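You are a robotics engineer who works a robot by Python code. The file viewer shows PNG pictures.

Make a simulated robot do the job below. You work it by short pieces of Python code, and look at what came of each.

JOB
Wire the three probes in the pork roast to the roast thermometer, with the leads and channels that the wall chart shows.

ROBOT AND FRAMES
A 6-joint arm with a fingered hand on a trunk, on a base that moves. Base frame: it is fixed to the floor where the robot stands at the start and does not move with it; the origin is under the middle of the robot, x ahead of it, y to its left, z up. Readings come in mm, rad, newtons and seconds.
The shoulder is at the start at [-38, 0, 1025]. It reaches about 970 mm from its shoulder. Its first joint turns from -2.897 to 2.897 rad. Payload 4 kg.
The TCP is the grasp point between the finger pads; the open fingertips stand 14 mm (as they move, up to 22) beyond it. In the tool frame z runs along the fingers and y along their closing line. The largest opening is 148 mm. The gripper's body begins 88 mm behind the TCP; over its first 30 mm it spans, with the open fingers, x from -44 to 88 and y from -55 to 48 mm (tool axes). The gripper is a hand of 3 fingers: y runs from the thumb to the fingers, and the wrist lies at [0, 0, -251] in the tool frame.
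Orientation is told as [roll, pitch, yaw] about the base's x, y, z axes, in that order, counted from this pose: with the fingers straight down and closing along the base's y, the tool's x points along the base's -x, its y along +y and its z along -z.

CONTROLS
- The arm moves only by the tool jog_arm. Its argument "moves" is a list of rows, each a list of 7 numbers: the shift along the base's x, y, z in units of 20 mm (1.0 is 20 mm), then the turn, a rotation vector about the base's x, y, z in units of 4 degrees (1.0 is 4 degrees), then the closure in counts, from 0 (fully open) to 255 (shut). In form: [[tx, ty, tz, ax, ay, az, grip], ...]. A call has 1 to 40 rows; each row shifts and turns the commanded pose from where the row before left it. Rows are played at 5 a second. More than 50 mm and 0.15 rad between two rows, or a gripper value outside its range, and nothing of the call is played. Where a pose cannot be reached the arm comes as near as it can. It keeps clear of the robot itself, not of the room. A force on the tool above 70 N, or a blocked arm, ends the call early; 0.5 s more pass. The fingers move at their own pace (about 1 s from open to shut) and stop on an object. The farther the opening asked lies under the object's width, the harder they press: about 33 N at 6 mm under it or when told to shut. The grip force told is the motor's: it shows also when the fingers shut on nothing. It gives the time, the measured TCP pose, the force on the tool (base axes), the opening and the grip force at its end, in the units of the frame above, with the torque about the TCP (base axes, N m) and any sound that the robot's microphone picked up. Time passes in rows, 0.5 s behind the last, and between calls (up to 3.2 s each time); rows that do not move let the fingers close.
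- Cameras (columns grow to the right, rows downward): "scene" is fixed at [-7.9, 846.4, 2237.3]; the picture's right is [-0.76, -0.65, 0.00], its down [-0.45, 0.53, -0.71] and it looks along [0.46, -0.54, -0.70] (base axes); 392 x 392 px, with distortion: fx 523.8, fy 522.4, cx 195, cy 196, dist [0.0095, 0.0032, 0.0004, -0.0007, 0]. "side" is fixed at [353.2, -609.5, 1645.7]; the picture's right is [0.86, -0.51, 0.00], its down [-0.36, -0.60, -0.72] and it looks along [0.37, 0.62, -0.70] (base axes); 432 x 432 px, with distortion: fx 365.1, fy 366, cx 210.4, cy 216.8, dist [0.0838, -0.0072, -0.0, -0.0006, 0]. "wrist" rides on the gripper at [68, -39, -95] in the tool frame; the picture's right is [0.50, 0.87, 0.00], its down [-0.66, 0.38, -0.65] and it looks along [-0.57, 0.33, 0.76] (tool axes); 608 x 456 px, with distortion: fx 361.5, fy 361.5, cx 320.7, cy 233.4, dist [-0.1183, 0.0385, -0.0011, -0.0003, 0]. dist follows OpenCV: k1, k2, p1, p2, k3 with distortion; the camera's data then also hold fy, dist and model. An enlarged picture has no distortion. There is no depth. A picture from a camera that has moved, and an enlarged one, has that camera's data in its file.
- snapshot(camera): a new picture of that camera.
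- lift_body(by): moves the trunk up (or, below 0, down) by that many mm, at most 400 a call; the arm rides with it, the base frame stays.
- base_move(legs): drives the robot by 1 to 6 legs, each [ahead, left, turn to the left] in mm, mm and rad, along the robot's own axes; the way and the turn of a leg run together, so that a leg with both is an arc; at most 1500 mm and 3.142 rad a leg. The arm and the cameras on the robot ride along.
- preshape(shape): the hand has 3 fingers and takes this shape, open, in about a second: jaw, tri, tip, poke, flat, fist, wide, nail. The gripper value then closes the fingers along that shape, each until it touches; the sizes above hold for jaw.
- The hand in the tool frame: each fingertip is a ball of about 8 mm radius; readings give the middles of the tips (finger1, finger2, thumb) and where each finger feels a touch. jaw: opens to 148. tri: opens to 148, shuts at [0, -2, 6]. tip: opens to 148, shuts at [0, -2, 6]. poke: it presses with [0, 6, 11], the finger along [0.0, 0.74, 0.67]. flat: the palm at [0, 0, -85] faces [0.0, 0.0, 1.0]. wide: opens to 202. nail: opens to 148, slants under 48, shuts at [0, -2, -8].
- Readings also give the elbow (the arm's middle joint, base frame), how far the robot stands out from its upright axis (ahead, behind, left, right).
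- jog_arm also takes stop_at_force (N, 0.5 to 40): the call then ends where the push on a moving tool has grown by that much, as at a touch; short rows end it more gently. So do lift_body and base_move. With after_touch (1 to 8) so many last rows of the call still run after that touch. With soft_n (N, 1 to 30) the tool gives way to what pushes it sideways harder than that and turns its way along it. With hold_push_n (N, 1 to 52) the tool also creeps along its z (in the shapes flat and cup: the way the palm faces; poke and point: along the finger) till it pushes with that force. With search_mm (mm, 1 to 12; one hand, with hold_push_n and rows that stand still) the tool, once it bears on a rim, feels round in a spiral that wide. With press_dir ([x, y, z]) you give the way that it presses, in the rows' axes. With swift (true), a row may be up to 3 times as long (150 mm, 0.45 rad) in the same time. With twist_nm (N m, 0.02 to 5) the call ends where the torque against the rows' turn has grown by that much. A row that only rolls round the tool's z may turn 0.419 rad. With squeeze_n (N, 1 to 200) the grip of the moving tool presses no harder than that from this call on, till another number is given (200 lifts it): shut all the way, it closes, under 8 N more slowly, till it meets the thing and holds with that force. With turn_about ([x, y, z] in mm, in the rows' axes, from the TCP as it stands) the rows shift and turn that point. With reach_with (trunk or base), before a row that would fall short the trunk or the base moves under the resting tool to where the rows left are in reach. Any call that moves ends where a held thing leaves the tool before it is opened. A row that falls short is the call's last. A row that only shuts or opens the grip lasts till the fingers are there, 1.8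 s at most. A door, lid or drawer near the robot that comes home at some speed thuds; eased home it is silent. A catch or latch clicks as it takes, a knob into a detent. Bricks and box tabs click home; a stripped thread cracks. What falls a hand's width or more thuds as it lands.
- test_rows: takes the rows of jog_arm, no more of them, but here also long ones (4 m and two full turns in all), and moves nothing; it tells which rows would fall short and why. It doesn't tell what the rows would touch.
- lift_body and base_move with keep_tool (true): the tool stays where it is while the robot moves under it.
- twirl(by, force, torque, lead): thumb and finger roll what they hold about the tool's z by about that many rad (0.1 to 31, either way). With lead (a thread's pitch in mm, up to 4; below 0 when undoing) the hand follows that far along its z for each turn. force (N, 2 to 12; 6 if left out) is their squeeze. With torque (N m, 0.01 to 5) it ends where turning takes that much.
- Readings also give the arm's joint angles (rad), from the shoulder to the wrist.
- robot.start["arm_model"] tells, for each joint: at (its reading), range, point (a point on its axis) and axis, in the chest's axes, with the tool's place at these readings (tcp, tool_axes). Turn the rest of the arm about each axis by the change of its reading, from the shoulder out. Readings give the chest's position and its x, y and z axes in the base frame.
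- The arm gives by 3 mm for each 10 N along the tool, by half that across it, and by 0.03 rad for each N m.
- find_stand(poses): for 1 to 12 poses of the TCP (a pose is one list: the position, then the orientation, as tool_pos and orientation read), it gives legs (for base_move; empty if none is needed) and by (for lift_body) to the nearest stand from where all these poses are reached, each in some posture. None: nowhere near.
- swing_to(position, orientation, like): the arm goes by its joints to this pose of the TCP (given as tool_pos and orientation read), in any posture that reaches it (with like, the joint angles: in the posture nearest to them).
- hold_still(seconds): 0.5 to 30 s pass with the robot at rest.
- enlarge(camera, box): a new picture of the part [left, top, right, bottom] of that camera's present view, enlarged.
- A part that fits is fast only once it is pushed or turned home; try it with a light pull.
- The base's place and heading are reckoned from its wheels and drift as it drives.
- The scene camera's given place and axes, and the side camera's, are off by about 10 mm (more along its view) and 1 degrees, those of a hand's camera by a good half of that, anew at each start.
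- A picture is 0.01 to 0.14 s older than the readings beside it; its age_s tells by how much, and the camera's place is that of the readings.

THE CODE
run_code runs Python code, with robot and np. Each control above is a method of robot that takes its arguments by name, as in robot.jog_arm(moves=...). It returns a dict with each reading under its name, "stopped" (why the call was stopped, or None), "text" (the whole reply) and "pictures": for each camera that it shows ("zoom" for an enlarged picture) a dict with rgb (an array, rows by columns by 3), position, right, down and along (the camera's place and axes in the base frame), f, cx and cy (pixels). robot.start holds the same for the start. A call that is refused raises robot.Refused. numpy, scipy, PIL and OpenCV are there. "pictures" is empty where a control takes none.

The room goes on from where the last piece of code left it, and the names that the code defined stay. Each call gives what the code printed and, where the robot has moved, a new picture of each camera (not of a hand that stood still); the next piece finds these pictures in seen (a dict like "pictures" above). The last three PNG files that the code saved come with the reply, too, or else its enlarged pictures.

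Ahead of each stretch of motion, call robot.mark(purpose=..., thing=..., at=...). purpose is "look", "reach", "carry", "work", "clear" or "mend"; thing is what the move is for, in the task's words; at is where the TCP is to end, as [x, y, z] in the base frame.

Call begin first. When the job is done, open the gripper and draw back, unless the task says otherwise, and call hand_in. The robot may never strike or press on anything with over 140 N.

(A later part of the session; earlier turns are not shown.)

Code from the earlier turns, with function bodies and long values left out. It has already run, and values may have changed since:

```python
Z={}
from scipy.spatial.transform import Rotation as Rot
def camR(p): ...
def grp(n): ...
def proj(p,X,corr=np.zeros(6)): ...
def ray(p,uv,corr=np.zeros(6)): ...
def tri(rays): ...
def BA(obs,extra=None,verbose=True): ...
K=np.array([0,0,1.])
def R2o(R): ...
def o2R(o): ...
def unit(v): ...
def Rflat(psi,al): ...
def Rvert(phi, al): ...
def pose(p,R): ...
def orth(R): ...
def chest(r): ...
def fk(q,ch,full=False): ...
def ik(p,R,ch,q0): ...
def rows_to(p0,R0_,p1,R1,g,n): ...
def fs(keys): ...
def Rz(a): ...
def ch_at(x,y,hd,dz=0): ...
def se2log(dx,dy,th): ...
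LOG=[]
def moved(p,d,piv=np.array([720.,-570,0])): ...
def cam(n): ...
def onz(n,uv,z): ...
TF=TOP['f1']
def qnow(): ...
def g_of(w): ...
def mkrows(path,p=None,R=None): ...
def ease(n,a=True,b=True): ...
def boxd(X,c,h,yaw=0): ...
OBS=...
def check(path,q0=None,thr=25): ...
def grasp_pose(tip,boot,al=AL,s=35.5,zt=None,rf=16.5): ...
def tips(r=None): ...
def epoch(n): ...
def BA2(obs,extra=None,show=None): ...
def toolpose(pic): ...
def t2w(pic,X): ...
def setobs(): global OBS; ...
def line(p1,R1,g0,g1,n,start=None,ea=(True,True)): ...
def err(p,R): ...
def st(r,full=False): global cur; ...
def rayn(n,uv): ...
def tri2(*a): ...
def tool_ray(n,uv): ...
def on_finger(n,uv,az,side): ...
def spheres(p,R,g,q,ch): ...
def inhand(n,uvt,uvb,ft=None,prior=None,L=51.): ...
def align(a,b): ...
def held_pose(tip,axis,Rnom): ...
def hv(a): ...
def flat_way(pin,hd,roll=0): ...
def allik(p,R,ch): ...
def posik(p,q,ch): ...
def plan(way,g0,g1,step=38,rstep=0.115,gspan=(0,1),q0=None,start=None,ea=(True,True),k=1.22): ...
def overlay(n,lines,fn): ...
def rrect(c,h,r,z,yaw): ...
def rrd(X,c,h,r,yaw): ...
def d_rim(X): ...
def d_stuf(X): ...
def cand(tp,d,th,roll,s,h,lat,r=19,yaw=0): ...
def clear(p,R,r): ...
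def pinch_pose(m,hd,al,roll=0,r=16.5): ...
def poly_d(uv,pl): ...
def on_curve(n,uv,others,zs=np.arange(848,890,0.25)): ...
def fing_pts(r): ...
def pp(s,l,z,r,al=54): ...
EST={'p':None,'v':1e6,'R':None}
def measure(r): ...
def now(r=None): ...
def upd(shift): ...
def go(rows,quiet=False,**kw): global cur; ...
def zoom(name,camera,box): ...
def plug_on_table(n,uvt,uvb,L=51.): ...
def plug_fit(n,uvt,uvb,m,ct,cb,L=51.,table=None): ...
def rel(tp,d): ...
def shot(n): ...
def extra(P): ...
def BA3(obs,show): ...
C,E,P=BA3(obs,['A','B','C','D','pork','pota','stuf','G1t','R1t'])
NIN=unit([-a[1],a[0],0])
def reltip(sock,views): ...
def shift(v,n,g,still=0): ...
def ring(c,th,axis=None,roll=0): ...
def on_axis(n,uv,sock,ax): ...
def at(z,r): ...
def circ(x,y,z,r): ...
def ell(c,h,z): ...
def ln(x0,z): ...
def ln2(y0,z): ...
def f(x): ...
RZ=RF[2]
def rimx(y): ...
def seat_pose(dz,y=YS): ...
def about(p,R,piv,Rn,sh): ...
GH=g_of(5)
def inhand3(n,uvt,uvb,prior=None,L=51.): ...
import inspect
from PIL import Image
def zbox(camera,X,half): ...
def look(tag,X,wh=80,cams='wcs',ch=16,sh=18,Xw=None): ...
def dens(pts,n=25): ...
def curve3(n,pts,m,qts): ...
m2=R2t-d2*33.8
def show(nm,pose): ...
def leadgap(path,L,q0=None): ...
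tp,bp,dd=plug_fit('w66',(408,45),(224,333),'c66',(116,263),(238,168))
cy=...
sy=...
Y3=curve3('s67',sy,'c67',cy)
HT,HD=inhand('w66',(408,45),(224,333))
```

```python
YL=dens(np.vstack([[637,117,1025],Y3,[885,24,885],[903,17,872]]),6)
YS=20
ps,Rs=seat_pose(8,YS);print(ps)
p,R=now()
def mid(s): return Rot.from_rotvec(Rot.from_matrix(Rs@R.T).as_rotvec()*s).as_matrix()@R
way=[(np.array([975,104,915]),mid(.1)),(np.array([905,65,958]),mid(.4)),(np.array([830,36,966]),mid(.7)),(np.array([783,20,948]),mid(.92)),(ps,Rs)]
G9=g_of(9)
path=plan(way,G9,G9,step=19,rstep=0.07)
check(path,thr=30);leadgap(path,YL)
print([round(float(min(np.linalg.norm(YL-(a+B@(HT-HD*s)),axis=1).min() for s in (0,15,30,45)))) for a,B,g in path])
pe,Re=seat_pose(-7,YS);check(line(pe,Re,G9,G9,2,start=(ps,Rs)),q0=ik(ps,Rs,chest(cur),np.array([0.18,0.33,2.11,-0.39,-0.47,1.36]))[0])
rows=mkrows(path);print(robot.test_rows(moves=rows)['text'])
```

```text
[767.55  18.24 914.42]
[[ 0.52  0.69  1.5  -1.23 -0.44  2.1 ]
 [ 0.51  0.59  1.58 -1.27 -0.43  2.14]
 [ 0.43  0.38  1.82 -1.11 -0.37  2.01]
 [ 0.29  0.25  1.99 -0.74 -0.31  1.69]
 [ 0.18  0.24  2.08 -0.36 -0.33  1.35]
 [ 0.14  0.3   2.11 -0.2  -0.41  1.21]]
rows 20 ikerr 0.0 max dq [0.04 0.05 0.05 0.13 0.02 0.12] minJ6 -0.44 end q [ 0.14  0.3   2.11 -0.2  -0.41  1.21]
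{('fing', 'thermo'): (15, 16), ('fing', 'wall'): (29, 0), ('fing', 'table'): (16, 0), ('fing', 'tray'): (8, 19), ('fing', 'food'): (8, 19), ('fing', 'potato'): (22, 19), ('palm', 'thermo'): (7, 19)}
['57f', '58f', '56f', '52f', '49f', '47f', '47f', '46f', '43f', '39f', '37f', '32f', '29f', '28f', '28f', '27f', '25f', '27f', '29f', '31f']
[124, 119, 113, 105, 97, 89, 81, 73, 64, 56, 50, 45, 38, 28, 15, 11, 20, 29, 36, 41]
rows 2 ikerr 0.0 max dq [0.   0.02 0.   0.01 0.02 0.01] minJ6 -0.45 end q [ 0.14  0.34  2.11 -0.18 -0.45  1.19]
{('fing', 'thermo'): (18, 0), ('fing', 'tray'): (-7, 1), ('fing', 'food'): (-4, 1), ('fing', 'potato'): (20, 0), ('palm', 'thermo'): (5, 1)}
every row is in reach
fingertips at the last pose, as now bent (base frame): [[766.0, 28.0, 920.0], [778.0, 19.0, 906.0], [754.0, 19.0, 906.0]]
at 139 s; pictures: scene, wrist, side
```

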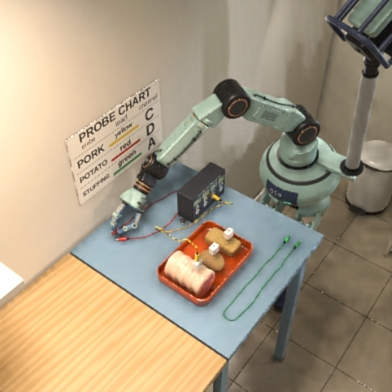

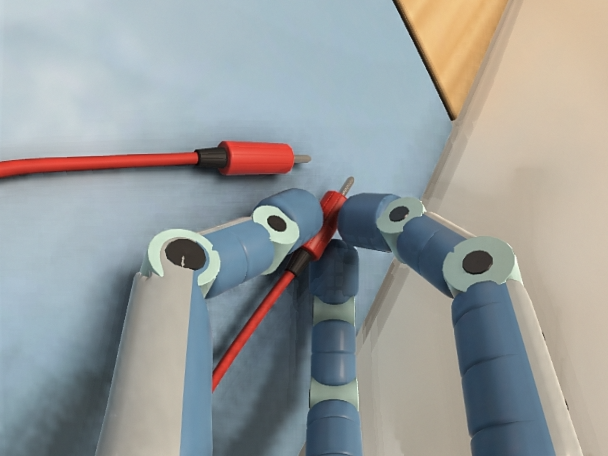

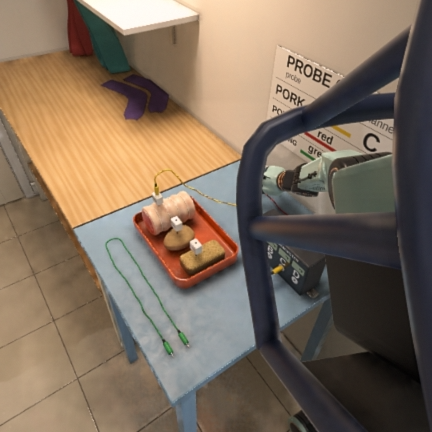

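```python
YS=35
ps,Rs=seat_pose(8,YS);print(ps)
way=[(np.array([975,104,915]),mid(.1)),(np.array([905,65,958]),mid(.4)),(np.array([835,36,966]),mid(.7)),(np.array([787,23,948]),mid(.92)),(np.array([770,26,926]),Rs),(ps,Rs)]
path=plan(way,G9,G9,step=19,rstep=0.07)
check(path,thr=30);leadgap(path,YL)
print([round(float(min(np.linalg.norm(YL-(a+B@(HT-HD*s)),axis=1).min() for s in (0,15,30,45)))) for a,B,g in path])
pe,Re=seat_pose(-7,YS);check(line(pe,Re,G9,G9,2,start=(ps,Rs)),q0=ik(ps,Rs,chest(cur),np.array([0.18,0.33,2.11,-0.39,-0.47,1.36]))[0])
rows=mkrows(path)
```

```text
[767.11  33.24 914.42]
[[ 0.52  0.69  1.5  -1.23 -0.44  2.1 ]
 [ 0.51  0.59  1.58 -1.27 -0.43  2.14]
 [ 0.43  0.38  1.82 -1.11 -0.37  2.01]
 [ 0.3   0.26  1.99 -0.77 -0.32  1.72]
 [ 0.19  0.25  2.07 -0.39 -0.33  1.37]
 [ 0.15  0.29  2.08 -0.24 -0.37  1.24]
 [ 0.14  0.33  2.06 -0.2  -0.39  1.21]]
rows 20 ikerr 0.0 max dq [0.04 0.05 0.05 0.14 0.02 0.12] minJ6 -0.44 end q [ 0.14  0.33  2.06 -0.2  -0.39  1.21]
{('fing', 'thermo'): (18, 15), ('fing', 'wall'): (29, 0), ('fing', 'table'): (16, 0), ('fing', 'tray'): (8, 19), ('fing', 'food'): (17, 19), ('fing', 'potato'): (15, 19), ('palm', 'thermo'): (10, 16)}
['57f', '58f', '56f', '52f', '49f', '47f', '47f', '46f', '43f', '39f', '37f', '33f', '29f', '27f', '26f', '23f', '20f', '21f', '20f', '18f']
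[124, 119, 113, 105, 97, 89, 81, 73, 64, 56, 51, 45, 38, 27, 12, 9, 20, 29, 36, 40]
rows 2 ikerr 0.0 max dq [0.   0.02 0.   0.01 0.02 0.01] minJ6 -0.42 end q [ 0.14  0.36  2.06 -0.18 -0.42  1.19]
{('fing', 'tray'): (-7, 1), ('fing', 'food'): (9, 1), ('fing', 'potato'): (14, 1), ('palm', 'thermo'): (10, 1)}
at 139 s; pictures: none, as the robot has not moved
```

```python
robot.mark(purpose='carry',thing='red plug to the tray rim, to settle it into a three-finger grip',at=[float(a) for a in pe])
r=go(rows,squeeze_n=12)
look('68',np.array([rimx(YS),YS+8,900]),wh=100,ch=22,sh=28)
p,R=now()
for c in 'wcs': print(c,proj(cam(c+'68'),np.array([p+R@HT,p+R@(HT-51*HD),[rimx(70),70,RZ],[rimx(0),0,RZ]]),C[grp(c)]).round(0).tolist())
```

```text
{'stopped': None, 't': 143.0, 'wrist_force': [0.5, 0.4, -0.7], 'torque': [0.0, -0.02, 0.02], 'gripper_width': 12.6, 'grip_force': 5.5, 'fingertips': [[5.7, 2.9, 3.5], [-9.7, 6.7, 4.9], [0.6, -14.0, 4.6]], 'touch': [None, [-8.8, 1.3, 5.7], [-3.8, -8.5, 5.4]], 'joint angles': [0.143, 0.33, 0.0, 2.056, -0.23, -0.387, 1.232]}
est [766.77  33.46 914.25] meas [766.28  33.79 913.99]
w [[396.0, 91.0], [212.0, 379.0], [335.0, 89.0], [74.0, 471.0]]
c [[151.0, 235.0], [236.0, 150.0], [148.0, 261.0], [264.0, 146.0]]
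s [[179.0, 175.0], [256.0, 253.0], [178.0, 198.0], [282.0, 306.0]]
at 143 s; pictures: scene, wrist, side, w68.png, c68.png, s68.png
```

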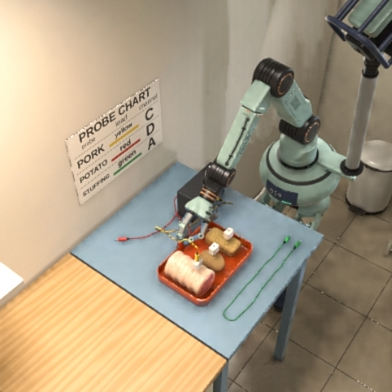

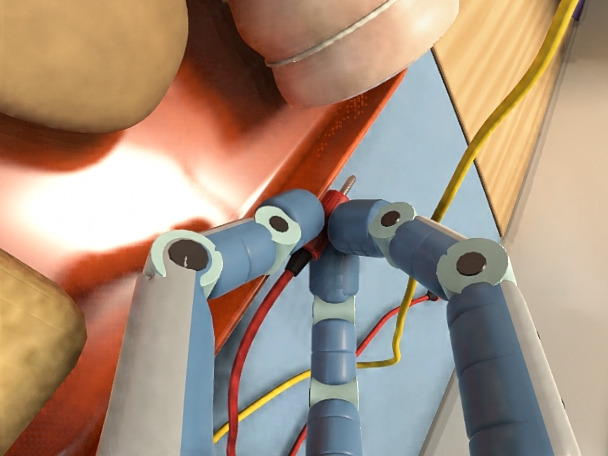

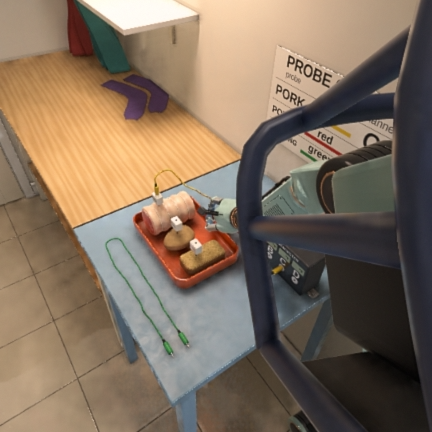

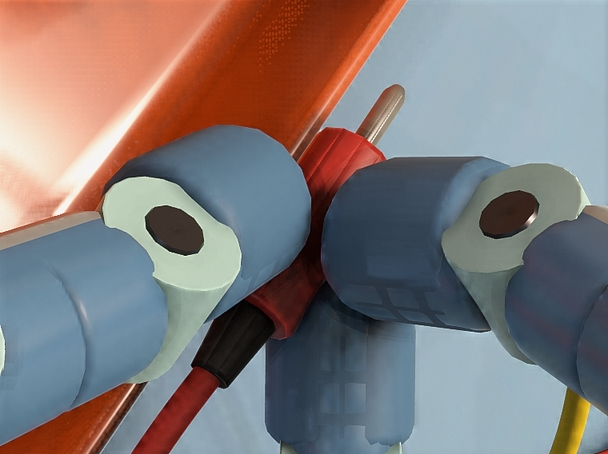

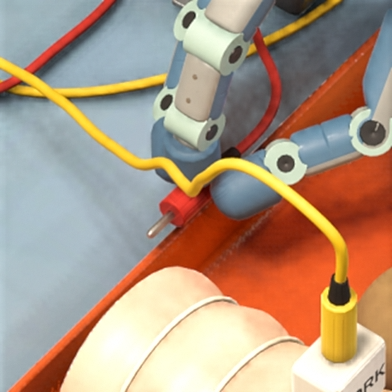

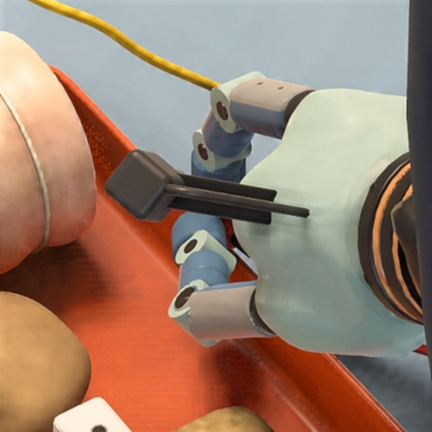

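```python
HT,HD=inhand('w68',(399,88),(209,376),prior=(HT,HD))
p0,R0=seat_pose(-0.3,YS);p,R=now();print(p0-p,Rot.from_matrix(R0@R.T).as_rotvec())
r=go(mkrows(line(p0,R0,G9,G9,3)),stop_at_force=6)
r=go(shift([0,0,0],1,G9)+shift([0,0,899.7-now()[0][2]],3,G9,still=1),squeeze_n=1.5,stop_at_force=10)
look('69',np.array([rimx(YS),YS+8,895]),wh=100,ch=22,cams='wc')
```

```text
inhand res [ 0.42 -0.17 -0.49] L 51.20974839313444
tip [11.09  4.03 34.8 ] axis [0.54 0.26 0.8 ] virtual tip [ -2.05 -11.62  34.8 ] virtual axis [-0.04 -0.6   0.8 ] pinch from tip [28.3, 34.4, 34.6]
[ 0.79 -0.35 -8.24] [-0.02 -0.   -0.  ]
{'stopped': None, 't': 144.1, 'wrist_force': [-0.4, -0.3, 3.2], 'torque': [-0.03, 0.01, 0.0], 'gripper_width': 12.4, 'grip_force': 9.3, 'fingertips': [[5.3, 2.8, 1.9], [-10.2, 6.5, 4.9], [-0.3, -13.2, 5.3]], 'touch': [None, [-9.2, 2.4, 6.3], [-4.1, -9.1, 5.6]], 'joint angles': [0.145, 0.346, 0.0, 2.051, -0.225, -0.389, 1.23]}
est [767.52  33.42 906.01] meas [767.4   34.14 906.01]
{'stopped': None, 't': 145.4, 'wrist_force': [0.8, -0.9, 5.1], 'torque': [0.06, -0.01, -0.01], 'gripper_width': 12.9, 'grip_force': 1.7, 'fingertips': [[11.2, 5.7, 5.6], [-9.7, 7.5, 5.3], [0.2, -13.7, 6.3]], 'touch': [[8.3, 4.9, 12.2], [-6.8, 2.6, 4.9], [-1.8, -8.3, 5.1]], 'joint angles': [0.145, 0.356, 0.0, 2.058, -0.216, -0.407, 1.22]}
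est [767.59  33.2  899.99] meas [767.8   32.55 900.83]
at 145 s; pictures: scene, wrist, side, w69.png, c69.png
```

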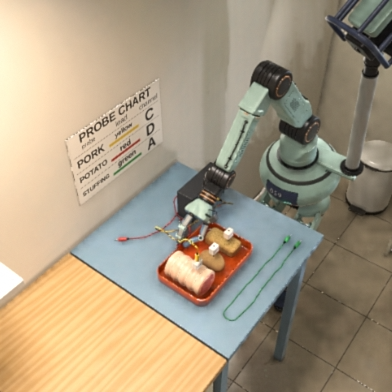

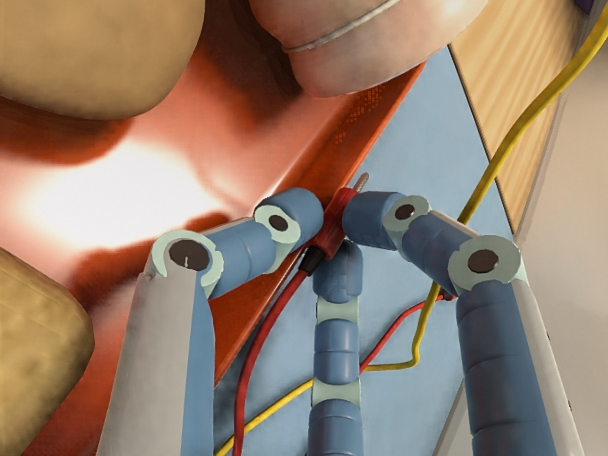

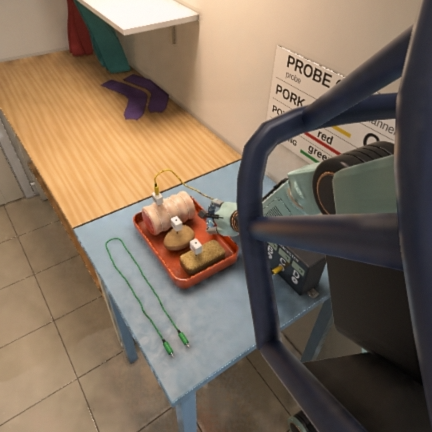

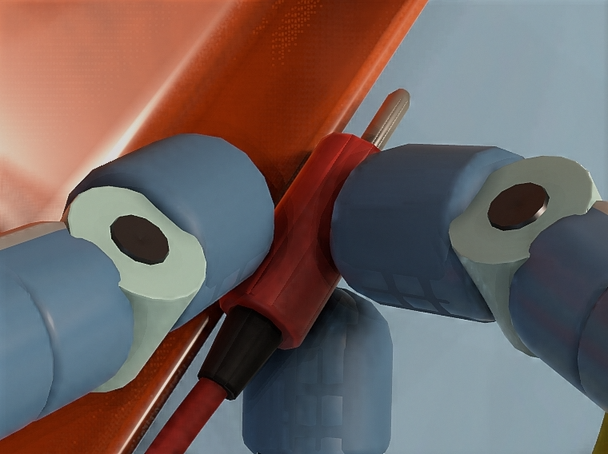

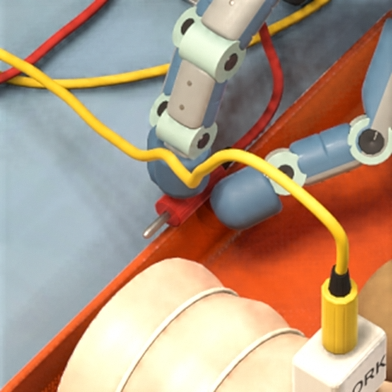

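```python
t,d=inhand3('w69',(404,90),(215,388))
p,R=now();print(p+R@t,R@d);rel(p+R@t,R@d)
tp,bp,dd=plug_fit('w69',(404,90),(215,388),'c69',(146,235),(233,152));rel(tp,dd)
```

```text
res [ 0.04 -0.19 -0.05  0.24] tip [16.74  6.67 31.86] virt axis [-0.06 -0.61  0.79] theta 37.6 s [24.1, 35.5, 34.6] dist [11.8, 11.9, 12.1]
[783.28  65.06 908.86] [0.46 0.81 0.37]
f1 s 30.5 left -11.7 up 12.6
f2 s 38.2 left -7.9 up -6.6
th s 26.8 left 9.0 up 5.1
tip [768.47  52.54 921.  ] boot [739.45  12.27 916.82] heading 54.2 pitch 4.8 res [ -3.  -13.3 -22.2  16.   19.9   8.9  -7.5   0. ]
f1 s 13.7 left -19.9 up -10.5
f2 s 15.9 left -16.1 up -31.1
th s 10.2 left 1.3 up -16.5
at 145 s; pictures: none, as the robot has not moved
```

```python
print(cur['orientation'],cur['tool_pos']);print(EST['R']);print(o2R(cur['orientation']));print(fk(qnow(),chest(cur))[1]);print(R0)
print(tips(), cur['text'])
```

```text
[0.598, 0.778, -0.808] [767.0, 32.3, 900.2]
[[-0.07  0.94  0.33]
 [ 0.3  -0.3   0.91]
 [ 0.95  0.17 -0.26]]
[[ 0.21  0.68  0.71]
 [-0.16 -0.69  0.71]
 [ 0.97 -0.26 -0.04]]
[[-0.49  0.87  0.01]
 [ 0.52  0.28  0.81]
 [ 0.7   0.4  -0.59]]
[[-0.49  0.87  0.01]
 [ 0.52  0.29  0.8 ]
 [ 0.69  0.4  -0.6 ]]
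[[777.13  30.56 909.34]
 [773.81  32.4  888.71]
 [762.23  46.17 903.7 ]] t: 145.4
tool_pos: [767.0, 32.3, 900.2]
orientation: [0.598, 0.778, -0.808]
wrist_force: [0.8, -0.9, 5.1]
torque: [0.06, -0.01, -0.01]
gripper_width: 12.9
grip_force: 1.7
shape: tip
fingertips: [[11.2, 5.7, 5.6], [-9.7, 7.5, 5.3], [0.2, -13.7, 6.3]]
touch: [[8.3, 4.9, 12.2], [-6.8, 2.6, 4.9], [-1.8, -8.3, 5.1]]
joint angles: [0.145, 0.356, 0.0, 2.058, -0.216, -0.407, 1.22]
elbow: [739.7, -378.9, 1326.3]
joints allow a turn about the tool's z of: [1.745, -4.189]
trunk travel left (down, up): [-175.0, 142.0]
robot x, y, heading: [721.7, -566.4, 1.616]
stands out: [619.0, 313.0, 359.0, 260.0]
chest position: [726.8, -633.8, 1030.4]
chest axes: [[-0.0463, 0.9812, -0.1871], [-0.9989, -0.0471, 0.0], [-0.0088, 0.1869, 0.9823]]
at 145 s; pictures: none, as the robot has not moved
```

```python
for L in LOG[-4:]: print(L['t'],L['orientation'],L['joint angles'])
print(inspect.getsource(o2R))
print(toolpose(cur['pictures']['wrist']))
print(o2R)
```

```text
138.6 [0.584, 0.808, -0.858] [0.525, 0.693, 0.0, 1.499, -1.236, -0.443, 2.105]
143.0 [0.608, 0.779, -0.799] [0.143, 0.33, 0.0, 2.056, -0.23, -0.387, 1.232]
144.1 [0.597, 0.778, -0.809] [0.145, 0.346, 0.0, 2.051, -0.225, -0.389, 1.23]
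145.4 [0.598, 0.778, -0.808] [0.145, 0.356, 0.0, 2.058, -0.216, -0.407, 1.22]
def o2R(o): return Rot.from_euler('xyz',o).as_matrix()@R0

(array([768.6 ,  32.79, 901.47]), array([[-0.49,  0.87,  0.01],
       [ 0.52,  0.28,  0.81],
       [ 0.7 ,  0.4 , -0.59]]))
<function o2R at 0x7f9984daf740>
at 145 s; pictures: none, as the robot has not moved
```

```python
R0=np.diag([-1.,1,-1])
print(o2R(cur['orientation']))
EST['R']=measure(cur)[1]
import types,builtins
used=set()
def names(co):
    s=set(co.co_names)
    for c in co.co_consts:
        if isinstance(c,types.CodeType): s|=names(c)
    return s
G_=globals()
for k_,f_ in list(G_.items()):
    if isinstance(f_,types.FunctionType) and f_.__globals__ is G_:
        used|={n for n in names(f_.__code__) if n in G_ and not callable(G_[n]) and not isinstance(G_[n],types.ModuleType)}
print(sorted(used))
look('69',np.array([rimx(YS),YS+8,895]),wh=100,ch=22,cams='wc')
t,d=inhand3('w69',(404,90),(215,388))
p,R=now();print(p+R@t,R@d);rel(p+R@t,R@d)
tp,bp,dd=plug_fit('w69',(404,90),(215,388),'c69',(146,235),(233,152));rel(tp,dd)
```

```text
[[-0.49  0.87  0.01]
 [ 0.51  0.29  0.81]
 [ 0.7   0.4  -0.59]]
['AL', 'C', 'CAMOFF', 'E', 'EST', 'FT', 'HD', 'HT', 'JA', 'JI', 'JP', 'JR', 'K', 'LOG', 'NIN', 'OBS', 'P', 'PS', 'R', 'R0', 'RCT', 'RF', 'RIMHD', 'RM', 'RZ', 'Rs', 'T', 'TF', 'T_R', 'T_p', 'Z', 'ZT', 'ch', 'ch0', 'cur', 'd', 'hd', 'left', 'm', 'q_at', 'robot', 'seen', 'tp', 'x']
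res [ 0.04 -0.19 -0.05  0.24] tip [16.74  6.67 31.86] virt axis [-0.06 -0.61  0.79] theta 37.6 s [24.1, 35.5, 34.6] dist [11.8, 11.9, 12.1]
[765.38  69.48 895.65] [-0.05  1.    0.02]
f1 s 25.0 left 0.2 up 12.0
f2 s 36.4 left -11.2 up -1.5
th s 35.4 left 12.1 up -3.6
tip [764.83  68.85 896.33] boot [766.39  17.79 896.25] heading 91.8 pitch 0.1 res [ 0.2  0.6  0.6 -0.4 -0.4  0.8  0.6  0. ]
f1 s 24.6 left -0.9 up 10.8
f2 s 35.5 left -12.4 up -3.0
th s 35.0 left 10.9 up -5.1
at 145 s; pictures: w69.png, c69.png
```

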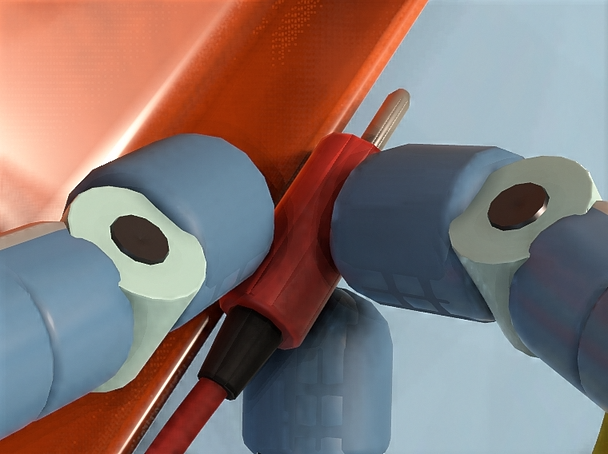

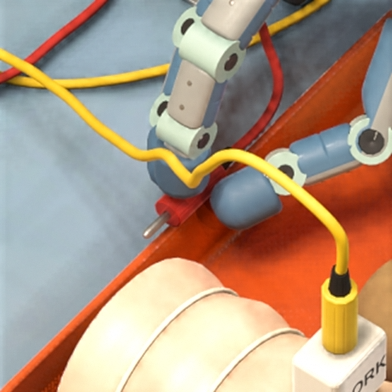

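```python
r=go(shift([0,0,-1.8],1,G9,still=1),squeeze_n=1.5,stop_at_force=10)
if r['stopped'] is None:
    pD=P['D']-NIN*20
    robot.mark(purpose='carry',thing='red plug to channel D',at=[float(a) for a in pD])
    r=go([[0,0,0,0,0,0,GH]]*2+shift([0,-3,17],3,GH),squeeze_n=22)
look('70',np.array([rimx(YS),YS+5,910]),wh=100,ch=22,cams='wc')
```

```text
{'stopped': None, 't': 146.1, 'wrist_force': [0.7, -0.8, 5.9], 'torque': [0.06, 0.02, 0.03], 'gripper_width': 13.1, 'grip_force': 1.0, 'fingertips': [[12.1, 7.3, 4.3], [-11.9, 8.0, 6.5], [0.2, -13.7, 6.3]], 'touch': [[8.8, 4.7, 12.5], [-7.2, 3.0, 3.4], [-2.0, -7.2, 5.2]], 'joint angles': [0.143, 0.36, 0.0, 2.058, -0.209, -0.414, 1.215]}
est [767.57  33.22 898.73] meas [767.52  33.28 900.62]
{'stopped': None, 't': 147.8, 'wrist_force': [0.3, -0.5, -0.2], 'torque': [0.01, 0.01, 0.02], 'gripper_width': 13.2, 'grip_force': 15.6, 'fingertips': [[8.9, 4.8, 4.3], [-10.2, 7.1, 4.8], [0.4, -11.8, 5.0]], 'touch': [[4.6, 2.9, 6.7], [-6.1, 3.3, 4.2], [-0.6, -7.3, 4.6]], 'joint angles': [0.145, 0.321, 0.0, 2.061, -0.232, -0.374, 1.239]}
est [767.39  30.31 915.64] meas [766.67  30.64 915.3 ]
at 148 s; pictures: scene, wrist, side, w70.png, c70.png
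```

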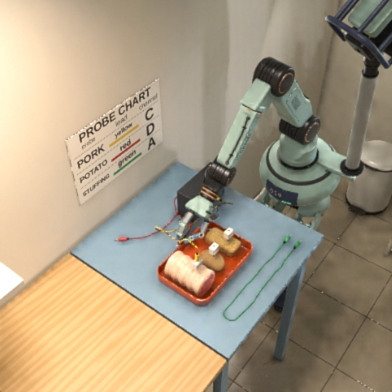

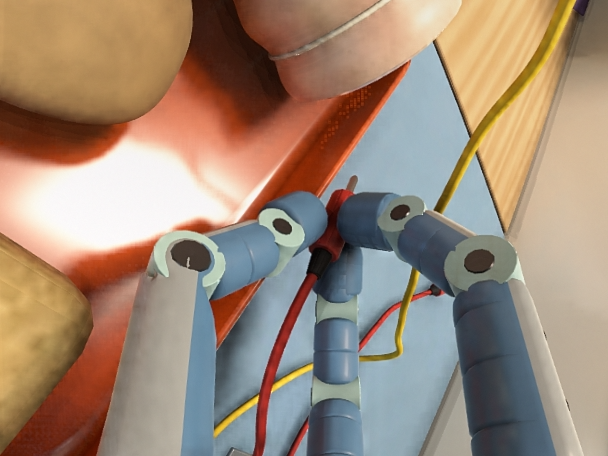

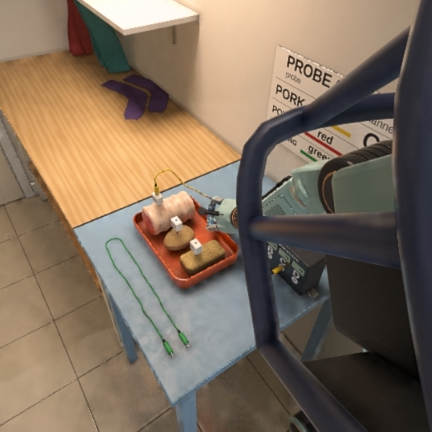

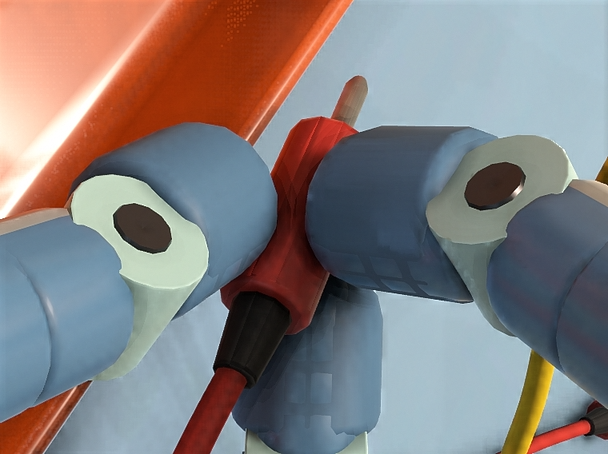

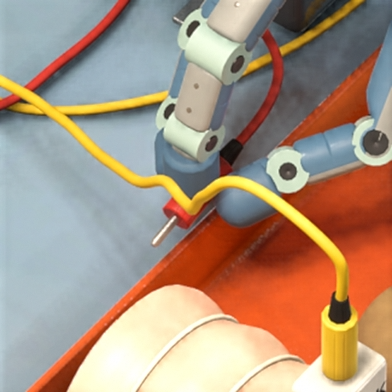

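```python
HT,HD=inhand3('w70',(358,78),(232,374))
p,R=now();print(p+R@HT,R@HD)
zoom('c71','scene',[190,170,250,230]);Image.fromarray(Z['c71']['rgb']).resize((784,784),Image.BICUBIC).save('c71.png')
zoom('s71','side',[245,235,325,315]);Image.fromarray(Z['s71']['rgb']).resize((864,864),Image.BICUBIC).save('s71.png')
for c in 'cs': print(c,(2*proj(cam(c+'71'),np.array([P['C'],P['D'],P['C']-NIN*37.5]),C[grp(c)])).round(0).tolist())
```

```text
res [-0.02  0.26  0.04 -0.3 ] tip [11.19  4.4  35.26] virt axis [-0.06 -0.42  0.9 ] theta 25.3 s [28.8, 35.6, 34.2] dist [11.5, 11.3, 11.0]
[766.02  65.77 904.34] [-0.05  0.98 -0.2 ]
c [[303.0, 341.0], [403.0, 245.0], [414.0, 399.0]]
s [[396.0, 350.0], [535.0, 487.0], [277.0, 421.0]]
at 148 s; pictures: c71.png, s71.png
```

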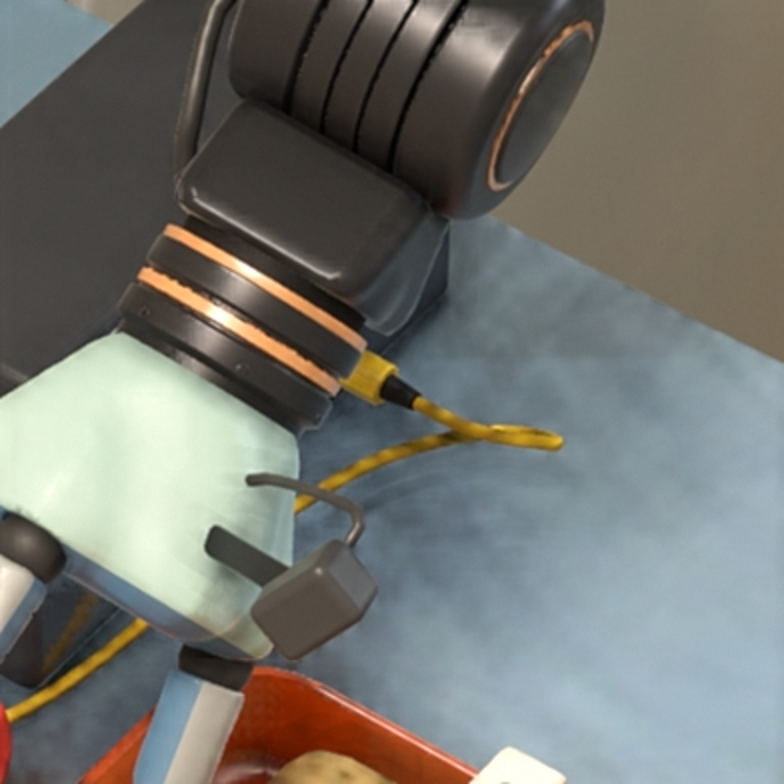

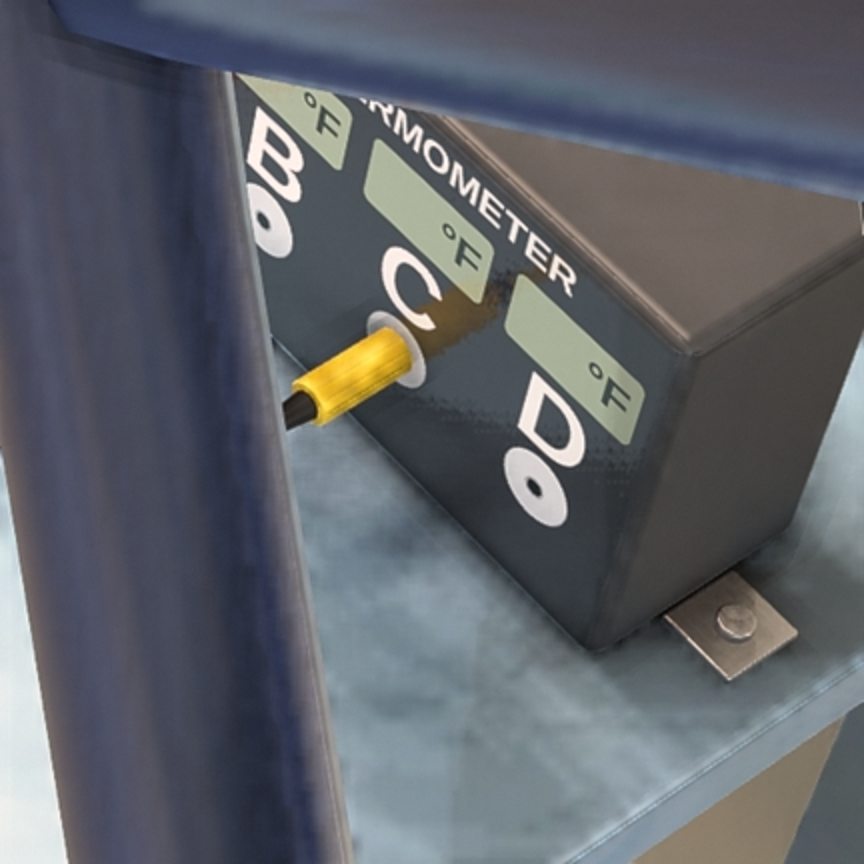

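```python
YP=np.array([P['C']-NIN*s for s in np.linspace(0,37,10)])
YC=dens([P['C']-NIN*38,[768,-211,886],[750,-218,876],[742,-224,864],[752,-218,854],[785,-190,853],[807,-156,853]],5)
def Dpose(gap,roll,sock='D'): return held_pose(P[sock]-NIN*gap,NIN,Rot.from_rotvec(NIN*np.radians(roll)).as_matrix()@Rflat(1.8,66)@TF)
ch=chest(cur)
for roll in (-25,-15,-8,0,10,20):
    pp,RR=Dpose(-14,roll);q_=min(allik(pp,RR,ch),key=lambda a:np.abs(a-np.array([-0.45,0.5,2.2,2.08,-1.45,0.84])).sum())
    S=spheres(pp,RR,GH,q_,ch)
    print(roll,q_,'plug',round(min(np.linalg.norm(YP-X,axis=1).min()-s-6 for nm,X,s in S),1),'lead',round(min(np.linalg.norm(YC-X,axis=1).min()-s-2 for nm,X,s in S),1),'table',round(min(X[2]-s-851 for nm,X,s in S),1),'thermo',round(min(boxd(X,*OBS['thermo'])-s for nm,X,s in S),1),(RR[:,2]).round(2))
```

```text
-25 [-0.32  0.5   2.08  2.2  -1.46  0.29] plug 12.3 lead -2.7 table 7.1 thermo 2.9 [ 0.91 -0.2  -0.36]
-15 [-0.33  0.46  2.14  2.16 -1.41  0.47] plug 7.6 lead -8.9 table 14.4 thermo 2.9 [ 0.91 -0.13 -0.4 ]
-8 [-0.34  0.44  2.18  2.12 -1.37  0.61] plug 4.9 lead -10.6 table 19.7 thermo 2.9 [ 0.91 -0.08 -0.41]
0 [-0.36  0.41  2.23  2.08 -1.34  0.77] plug 3.1 lead -6.5 table 24.5 thermo 2.9 [ 0.91 -0.02 -0.42]
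10 [-0.37  0.39  2.29  2.01 -1.31  0.98] plug 3.1 lead 0.1 table 19.2 thermo 2.9 [ 0.9   0.05 -0.43]
20 [-0.39  0.38  2.34  1.94 -1.29  1.21] plug 5.7 lead 5.1 table 12.7 thermo 2.9 [ 0.9   0.12 -0.42]
at 148 s; pictures: none, as the robot has not moved
```

```python
pd,Rd=Dpose(15,22);print(pd)
p,R=now()
way=[(np.array([760,-8,955]),None),(np.array([745,-120,975]),None),(np.array([745,-225,945]),None),(pd-NIN*14+K*10+np.array([0,-2,0]),Rd,-1),(pd,Rd)]
path=plan(way,GH,GH,step=30,rstep=0.10)
check(path,thr=30);leadgap(path,np.vstack([YL,YP,YC]))
print([round(float(boxd(a+B@HT,*OBS['thermo']))) for a,B,g in path])
print([ (a.round(0).tolist(),B[:,2].round(2).tolist()) for a,B,g in path[::3]])
rows=mkrows(path);print(robot.test_rows(moves=rows)['text'])
```

```text
[ 773.21 -257.79  893.66]
[[ 0.14  0.32  2.06 -0.23 -0.37  1.24]
 [ 0.07  0.19  2.24  0.14 -0.53  1.23]
 [-0.23  0.02  2.52  0.92 -0.87  1.23]
 [-0.55  0.12  2.52  1.66 -1.19  1.23]
 [-0.51  0.38  2.3   2.03 -1.36  1.22]
 [-0.47  0.4   2.31  1.99 -1.33  1.25]]
rows 24 ikerr 0.0 max dq [0.07 0.05 0.05 0.15 0.07 0.01] minJ6 -1.36 end q [-0.47  0.4   2.31  1.99 -1.33  1.25]
{('fing', 'thermo'): (22, 2), ('fing', 'table'): (11, 23), ('fing', 'tray'): (15, 0), ('fing', 'food'): (19, 0), ('fing', 'potato'): (19, 0), ('palm', 'thermo'): (12, 0)}
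['22f', '25f', '33f', '45f', '59f', '75f', '93f', '98f', '86f', '74f', '65f', '59f', '57f', '52f', '47f', '43f', '41f', '41f', '38f', '35f', '32f', '23f', '15f', '11f']
[157, 153, 146, 137, 125, 113, 98, 83, 69, 59, 55, 53, 51, 50, 48, 47, 45, 43, 41, 38, 35, 30, 21, 15]
[([767.0, 28.0, 921.0], [0.01, 0.81, -0.58]), ([762.0, 5.0, 948.0], [0.07, 0.85, -0.52]), ([754.0, -39.0, 965.0], [0.18, 0.87, -0.46]), ([746.0, -100.0, 974.0], [0.33, 0.84, -0.43]), ([745.0, -166.0, 968.0], [0.51, 0.74, -0.44]), ([745.0, -222.0, 947.0], [0.7, 0.55, -0.46]), ([748.0, -249.0, 927.0], [0.84, 0.32, -0.45]), ([758.0, -260.0, 905.0], [0.9, 0.14, -0.41])]
every row is in reach
fingertips at the last pose, as now bent (base frame): [[781.0, -261.0, 900.0], [775.0, -266.0, 883.0], [775.0, -246.0, 890.0]]
at 148 s; pictures: scene, wrist, side
```

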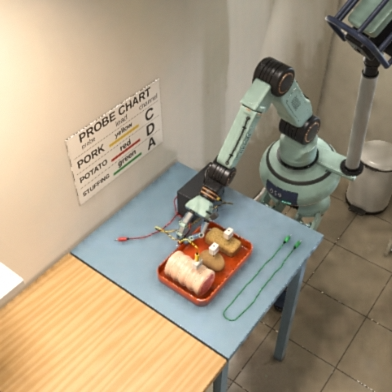

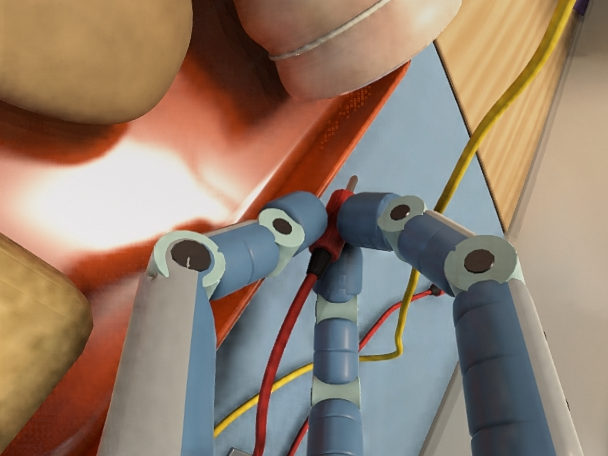

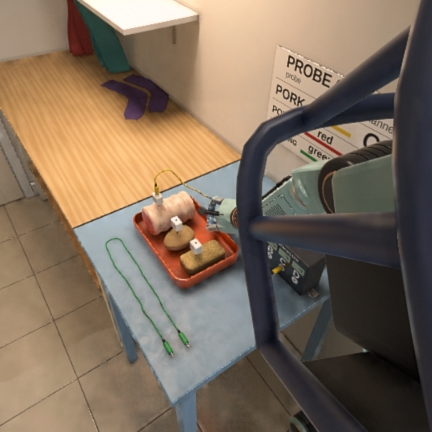

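```python
robot.mark(purpose='carry',thing='red plug to channel D',at=[float(a) for a in pd+NIN*12])
r=go(rows)
look('72',P['D']-NIN*15,wh=100,ch=18,sh=26,Xw=P['D']-NIN*32)
p,R=now()
for c in 'wcs': print(c,proj(cam(c+'72'),np.array([P['D'],p+R@HT,p+R@(HT-51*HD)]),C[grp(c)]).round(0).tolist())
```

```text
{'stopped': None, 't': 153.1, 'wrist_force': [-0.4, -0.4, -0.1], 'torque': [0.0, -0.02, 0.02], 'gripper_width': 12.8, 'grip_force': 15.4, 'fingertips': [[6.6, 4.4, 3.0], [-9.7, 6.8, 5.2], [0.4, -11.8, 5.0]], 'touch': [[2.6, 2.6, 5.3], [-5.9, 3.2, 4.0], [-1.5, -8.4, 3.9]], 'joint angles': [-0.471, 0.393, 0.0, 2.316, 1.995, -1.323, 1.243]}
est [ 773.24 -258.25  893.36] meas [ 773.26 -258.83  892.98]
w [[365.0, 73.0], [336.0, 146.0], [211.0, 441.0]]
c [[162.0, 182.0], [199.0, 201.0], [325.0, 265.0]]
s [[253.0, 192.0], [218.0, 217.0], [89.0, 297.0]]
at 153 s; pictures: scene, wrist, side, w72.png, c72.png, s72.png
```

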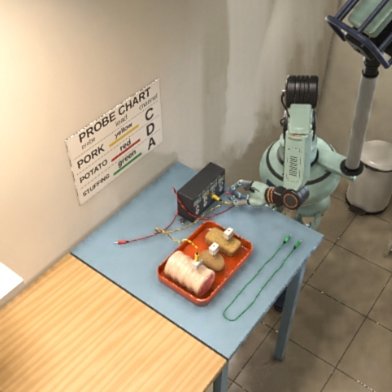

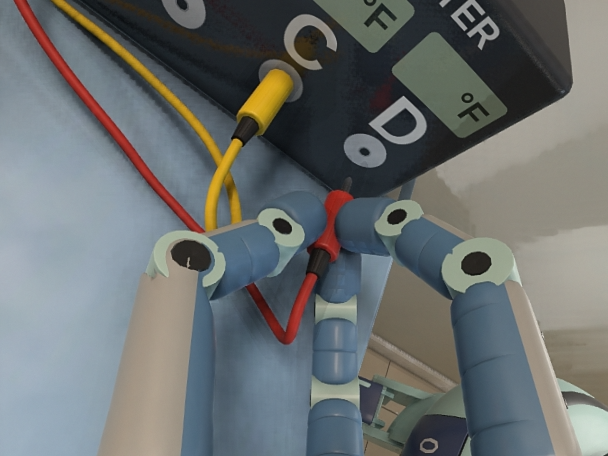

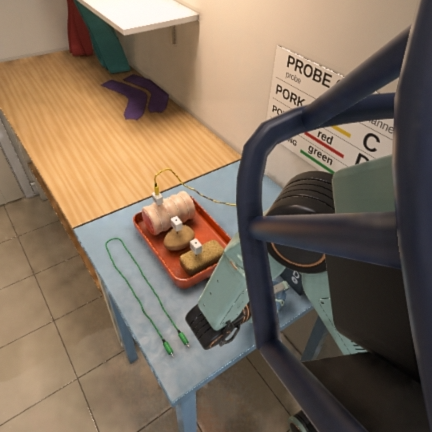

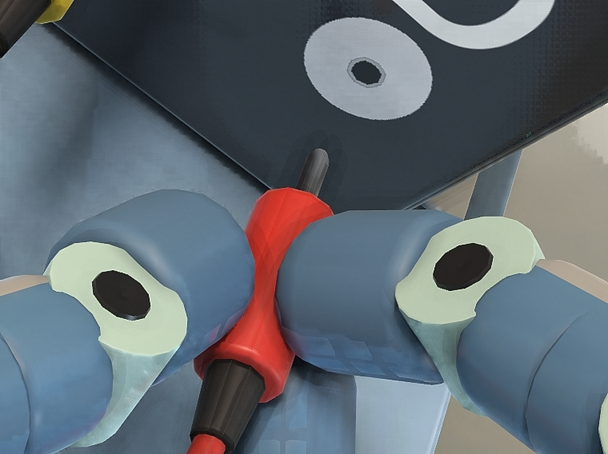

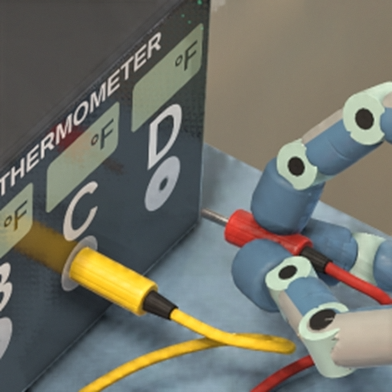

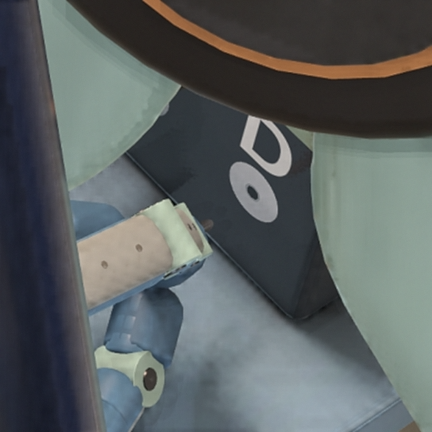

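```python
ta,da=inhand3('w72',(319,151),(211,441),prior=(HT,HD))
tb,db=inhand3('w72',(319,151),(211,441))
p,R=now()
for t_,d_ in((ta,da),(tb,db)): print(p+R@t_-P['D'],R@d_)
X=reltip(P['D'],[('w72',(319,151),(366,72)),('c72',(202,212),(162,183)),('s72',(213,222),(253,192))])
X2=reltip(P['D'],[('w72',(319,151),(366,72)),('c72',(202,212),(162,183))])
tp,bp,dd=plug_fit('w72',(319,151),(211,441),'c72',(202,212),(328,267))
```

```text
res [-0.94  0.15  0.04 -0.19] tip [ 8.9   2.91 35.74] virt axis [-0.06 -0.37  0.93] theta 21.9 s [31.0, 34.3, 33.5] dist [11.0, 10.9, 10.7]
res [-0.    0.18  0.01 -0.19] tip [ 8.67  3.09 36.21] virt axis [-0.05 -0.36  0.93] theta 21.4 s [31.4, 34.6, 33.9] dist [11.0, 10.9, 10.7]
[-15.73   0.2   -2.82] [ 1.    0.05 -0.06]
[-15.37   0.05  -3.22] [ 1.    0.05 -0.07]
tip-socket [-15.92  -0.08  -3.23] res [0.29, 0.99, 0.49]
tip-socket [-17.44   0.85  -1.54] res [0.19, 0.58]
tip [ 808.89 -254.53  887.43] boot [ 758.15 -256.65  891.57] heading 2.4 pitch -4.7 res [-0.1 -0.2  0.   0.1 -0.2 -0.4 -0.6  0. ]
at 153 s; pictures: none, as the robot has not moved
```

```python
HT,HD=(ta+tb)/2,unit(da+db)
p,R=now()
SK=P['D']+((p+R@HT-P['D'])-np.array([-16.3,0.2,-2.7]))
pn,Rn=held_pose(SK-NIN*3.5,NIN,R)
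path=line(pn,Rn,GH,GH,3);check(path);leadgap(path,np.vstack([YP]))
r=go(mkrows(path))
look('73',P['D']-NIN*15,wh=90,ch=16,sh=20,Xw=P['D']-NIN*24)
p,R=now()
for c in 'wcs': print(c,proj(cam(c+'73'),np.array([P['D'],p+R@HT,p+R@(HT-51*HD)]),C[grp(c)]).round(0).tolist())
```

```text
rows 3 ikerr 0.0 max dq [0.01 0.02 0.   0.01 0.02 0.01] minJ6 -1.37 end q [-0.45  0.43  2.31  1.98 -1.37  1.27]
{('fing', 'thermo'): (20, 2), ('fing', 'table'): (9, 2)}
['22f', '19f', '16f']
{'stopped': None, 't': 154.2, 'wrist_force': [0.6, -0.6, -0.6], 'torque': [0.0, 0.02, -0.01], 'gripper_width': 12.6, 'grip_force': 15.7, 'fingertips': [[7.1, 4.5, 3.3], [-9.7, 6.8, 5.2], [-0.7, -13.0, 5.1]], 'touch': [[2.8, 2.6, 4.7], [-6.3, 2.8, 3.3], [-0.8, -7.6, 4.3]], 'joint angles': [-0.447, 0.438, 0.0, 2.306, 1.974, -1.367, 1.269]}
est [ 786.21 -257.53  893.52] meas [ 787.42 -256.83  892.98]
w [[346.0, 81.0], [338.0, 93.0], [217.0, 418.0]]
c [[157.0, 181.0], [163.0, 186.0], [303.0, 258.0]]
s [[264.0, 185.0], [256.0, 190.0], [91.0, 293.0]]
at 154 s; pictures: scene, wrist, side, w73.png, c73.png, s73.png
```

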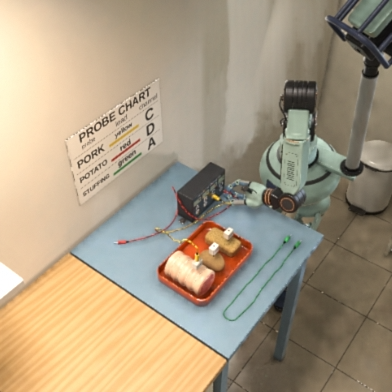

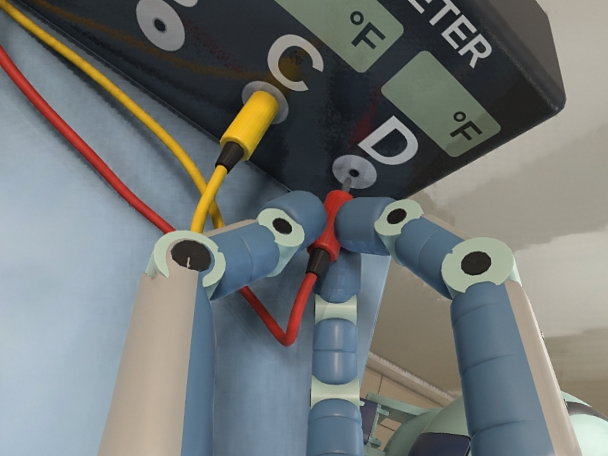

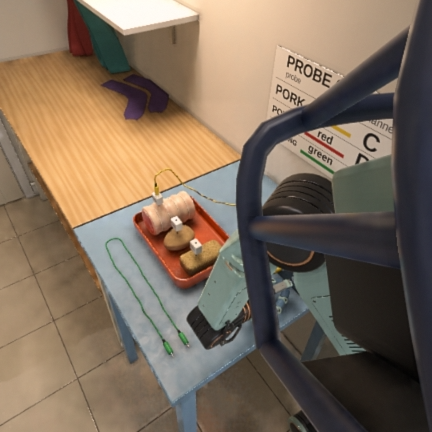

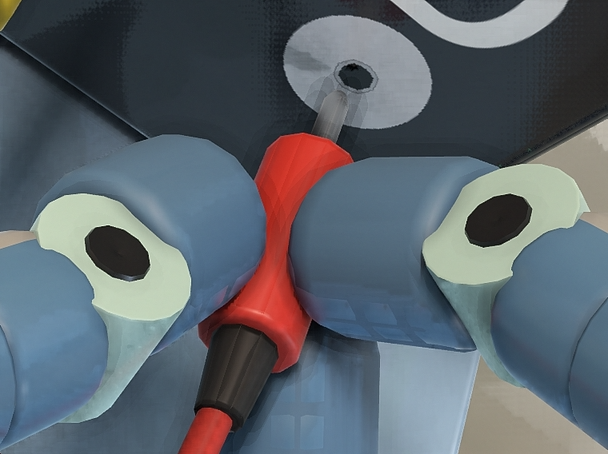

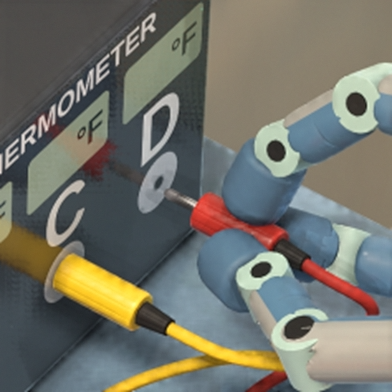

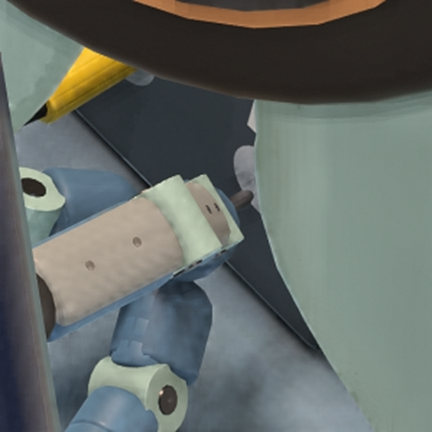

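```python
ta,da=inhand3('w73',(338,92),(215,417),prior=(HT,HD))
p,R=now();print(p+R@ta-SK,R@da)
X=reltip(P['D'],[('w73',(338,92),(355,77)),('c73',(167,191),(158,182)),('s73',(253,194),(264,185))])
X2=reltip(P['D'],[('w73',(338,92),(355,77)),('c73',(167,191),(158,182))])
for n,uv,us in (('w73',(338,92),(355,77)),('c73',(167,191),(158,182)),('s73',(253,194),(264,185))):
    off_=proj(cam(n),P['D'],C[grp(n)])-np.array(us);print(n,on_axis(n,np.array(uv)+off_,P['D'],NIN))
```

```text
res [ 0.04  0.05 -0.08  0.04] tip [ 8.88  2.86 35.86] virt axis [-0.05 -0.37  0.93] theta 21.7 s [30.6, 34.3, 34.1] dist [11.3, 11.2, 11.3]
[-3.01  0.36 -0.07] [1.   0.03 0.  ]
tip-socket [-3.01  0.59 -1.39] res [0.33, 0.71, 0.48]
tip-socket [-4.54  1.56  0.29] res [0.03, 0.08]
w73 (-3.6, array([-0. ,  1.3, -0.6]))
c73 (-4.0, array([-0. ,  0.9, -0.8]))
s73 (-3.8, array([ 0. , -0.4, -0.2]))
at 154 s; pictures: none, as the robot has not moved
```

```python
HT,HD=ta,da
p,R=now()
robot.mark(purpose='work',thing='press the red plug into channel D',at=[float(a) for a in p+NIN*18])
rows=shift(NIN*1.5+np.array([0,-0.95,1.15]),1,GH)+shift(NIN*21,7,GH)
r=go(rows,stop_at_force=20)
look('74',P['D']-NIN*15,wh=90,ch=16,sh=20,Xw=P['D']-NIN*14)
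```

```text
{'stopped': None, 't': 156.3, 'wrist_force': [-9.7, -1.2, 1.0], 'torque': [0.02, -0.05, -0.02], 'gripper_width': 13.3, 'grip_force': 22.0, 'fingertips': [[6.3, 4.3, 2.4], [-9.7, 6.8, 5.2], [-0.2, -12.2, 5.1]], 'touch': [[2.7, 2.3, 7.4], [-7.7, 1.6, 3.8], [-0.9, -8.0, 3.9]], 'joint angles': [-0.4, 0.419, 0.0, 2.335, 1.929, -1.346, 1.274], 'heard': 'snap'}
est [ 807.61 -257.91  895.01] meas [ 804.57 -258.27  895.96]
at 156 s; pictures: scene, wrist, side, w74.png, c74.png, s74.png
```

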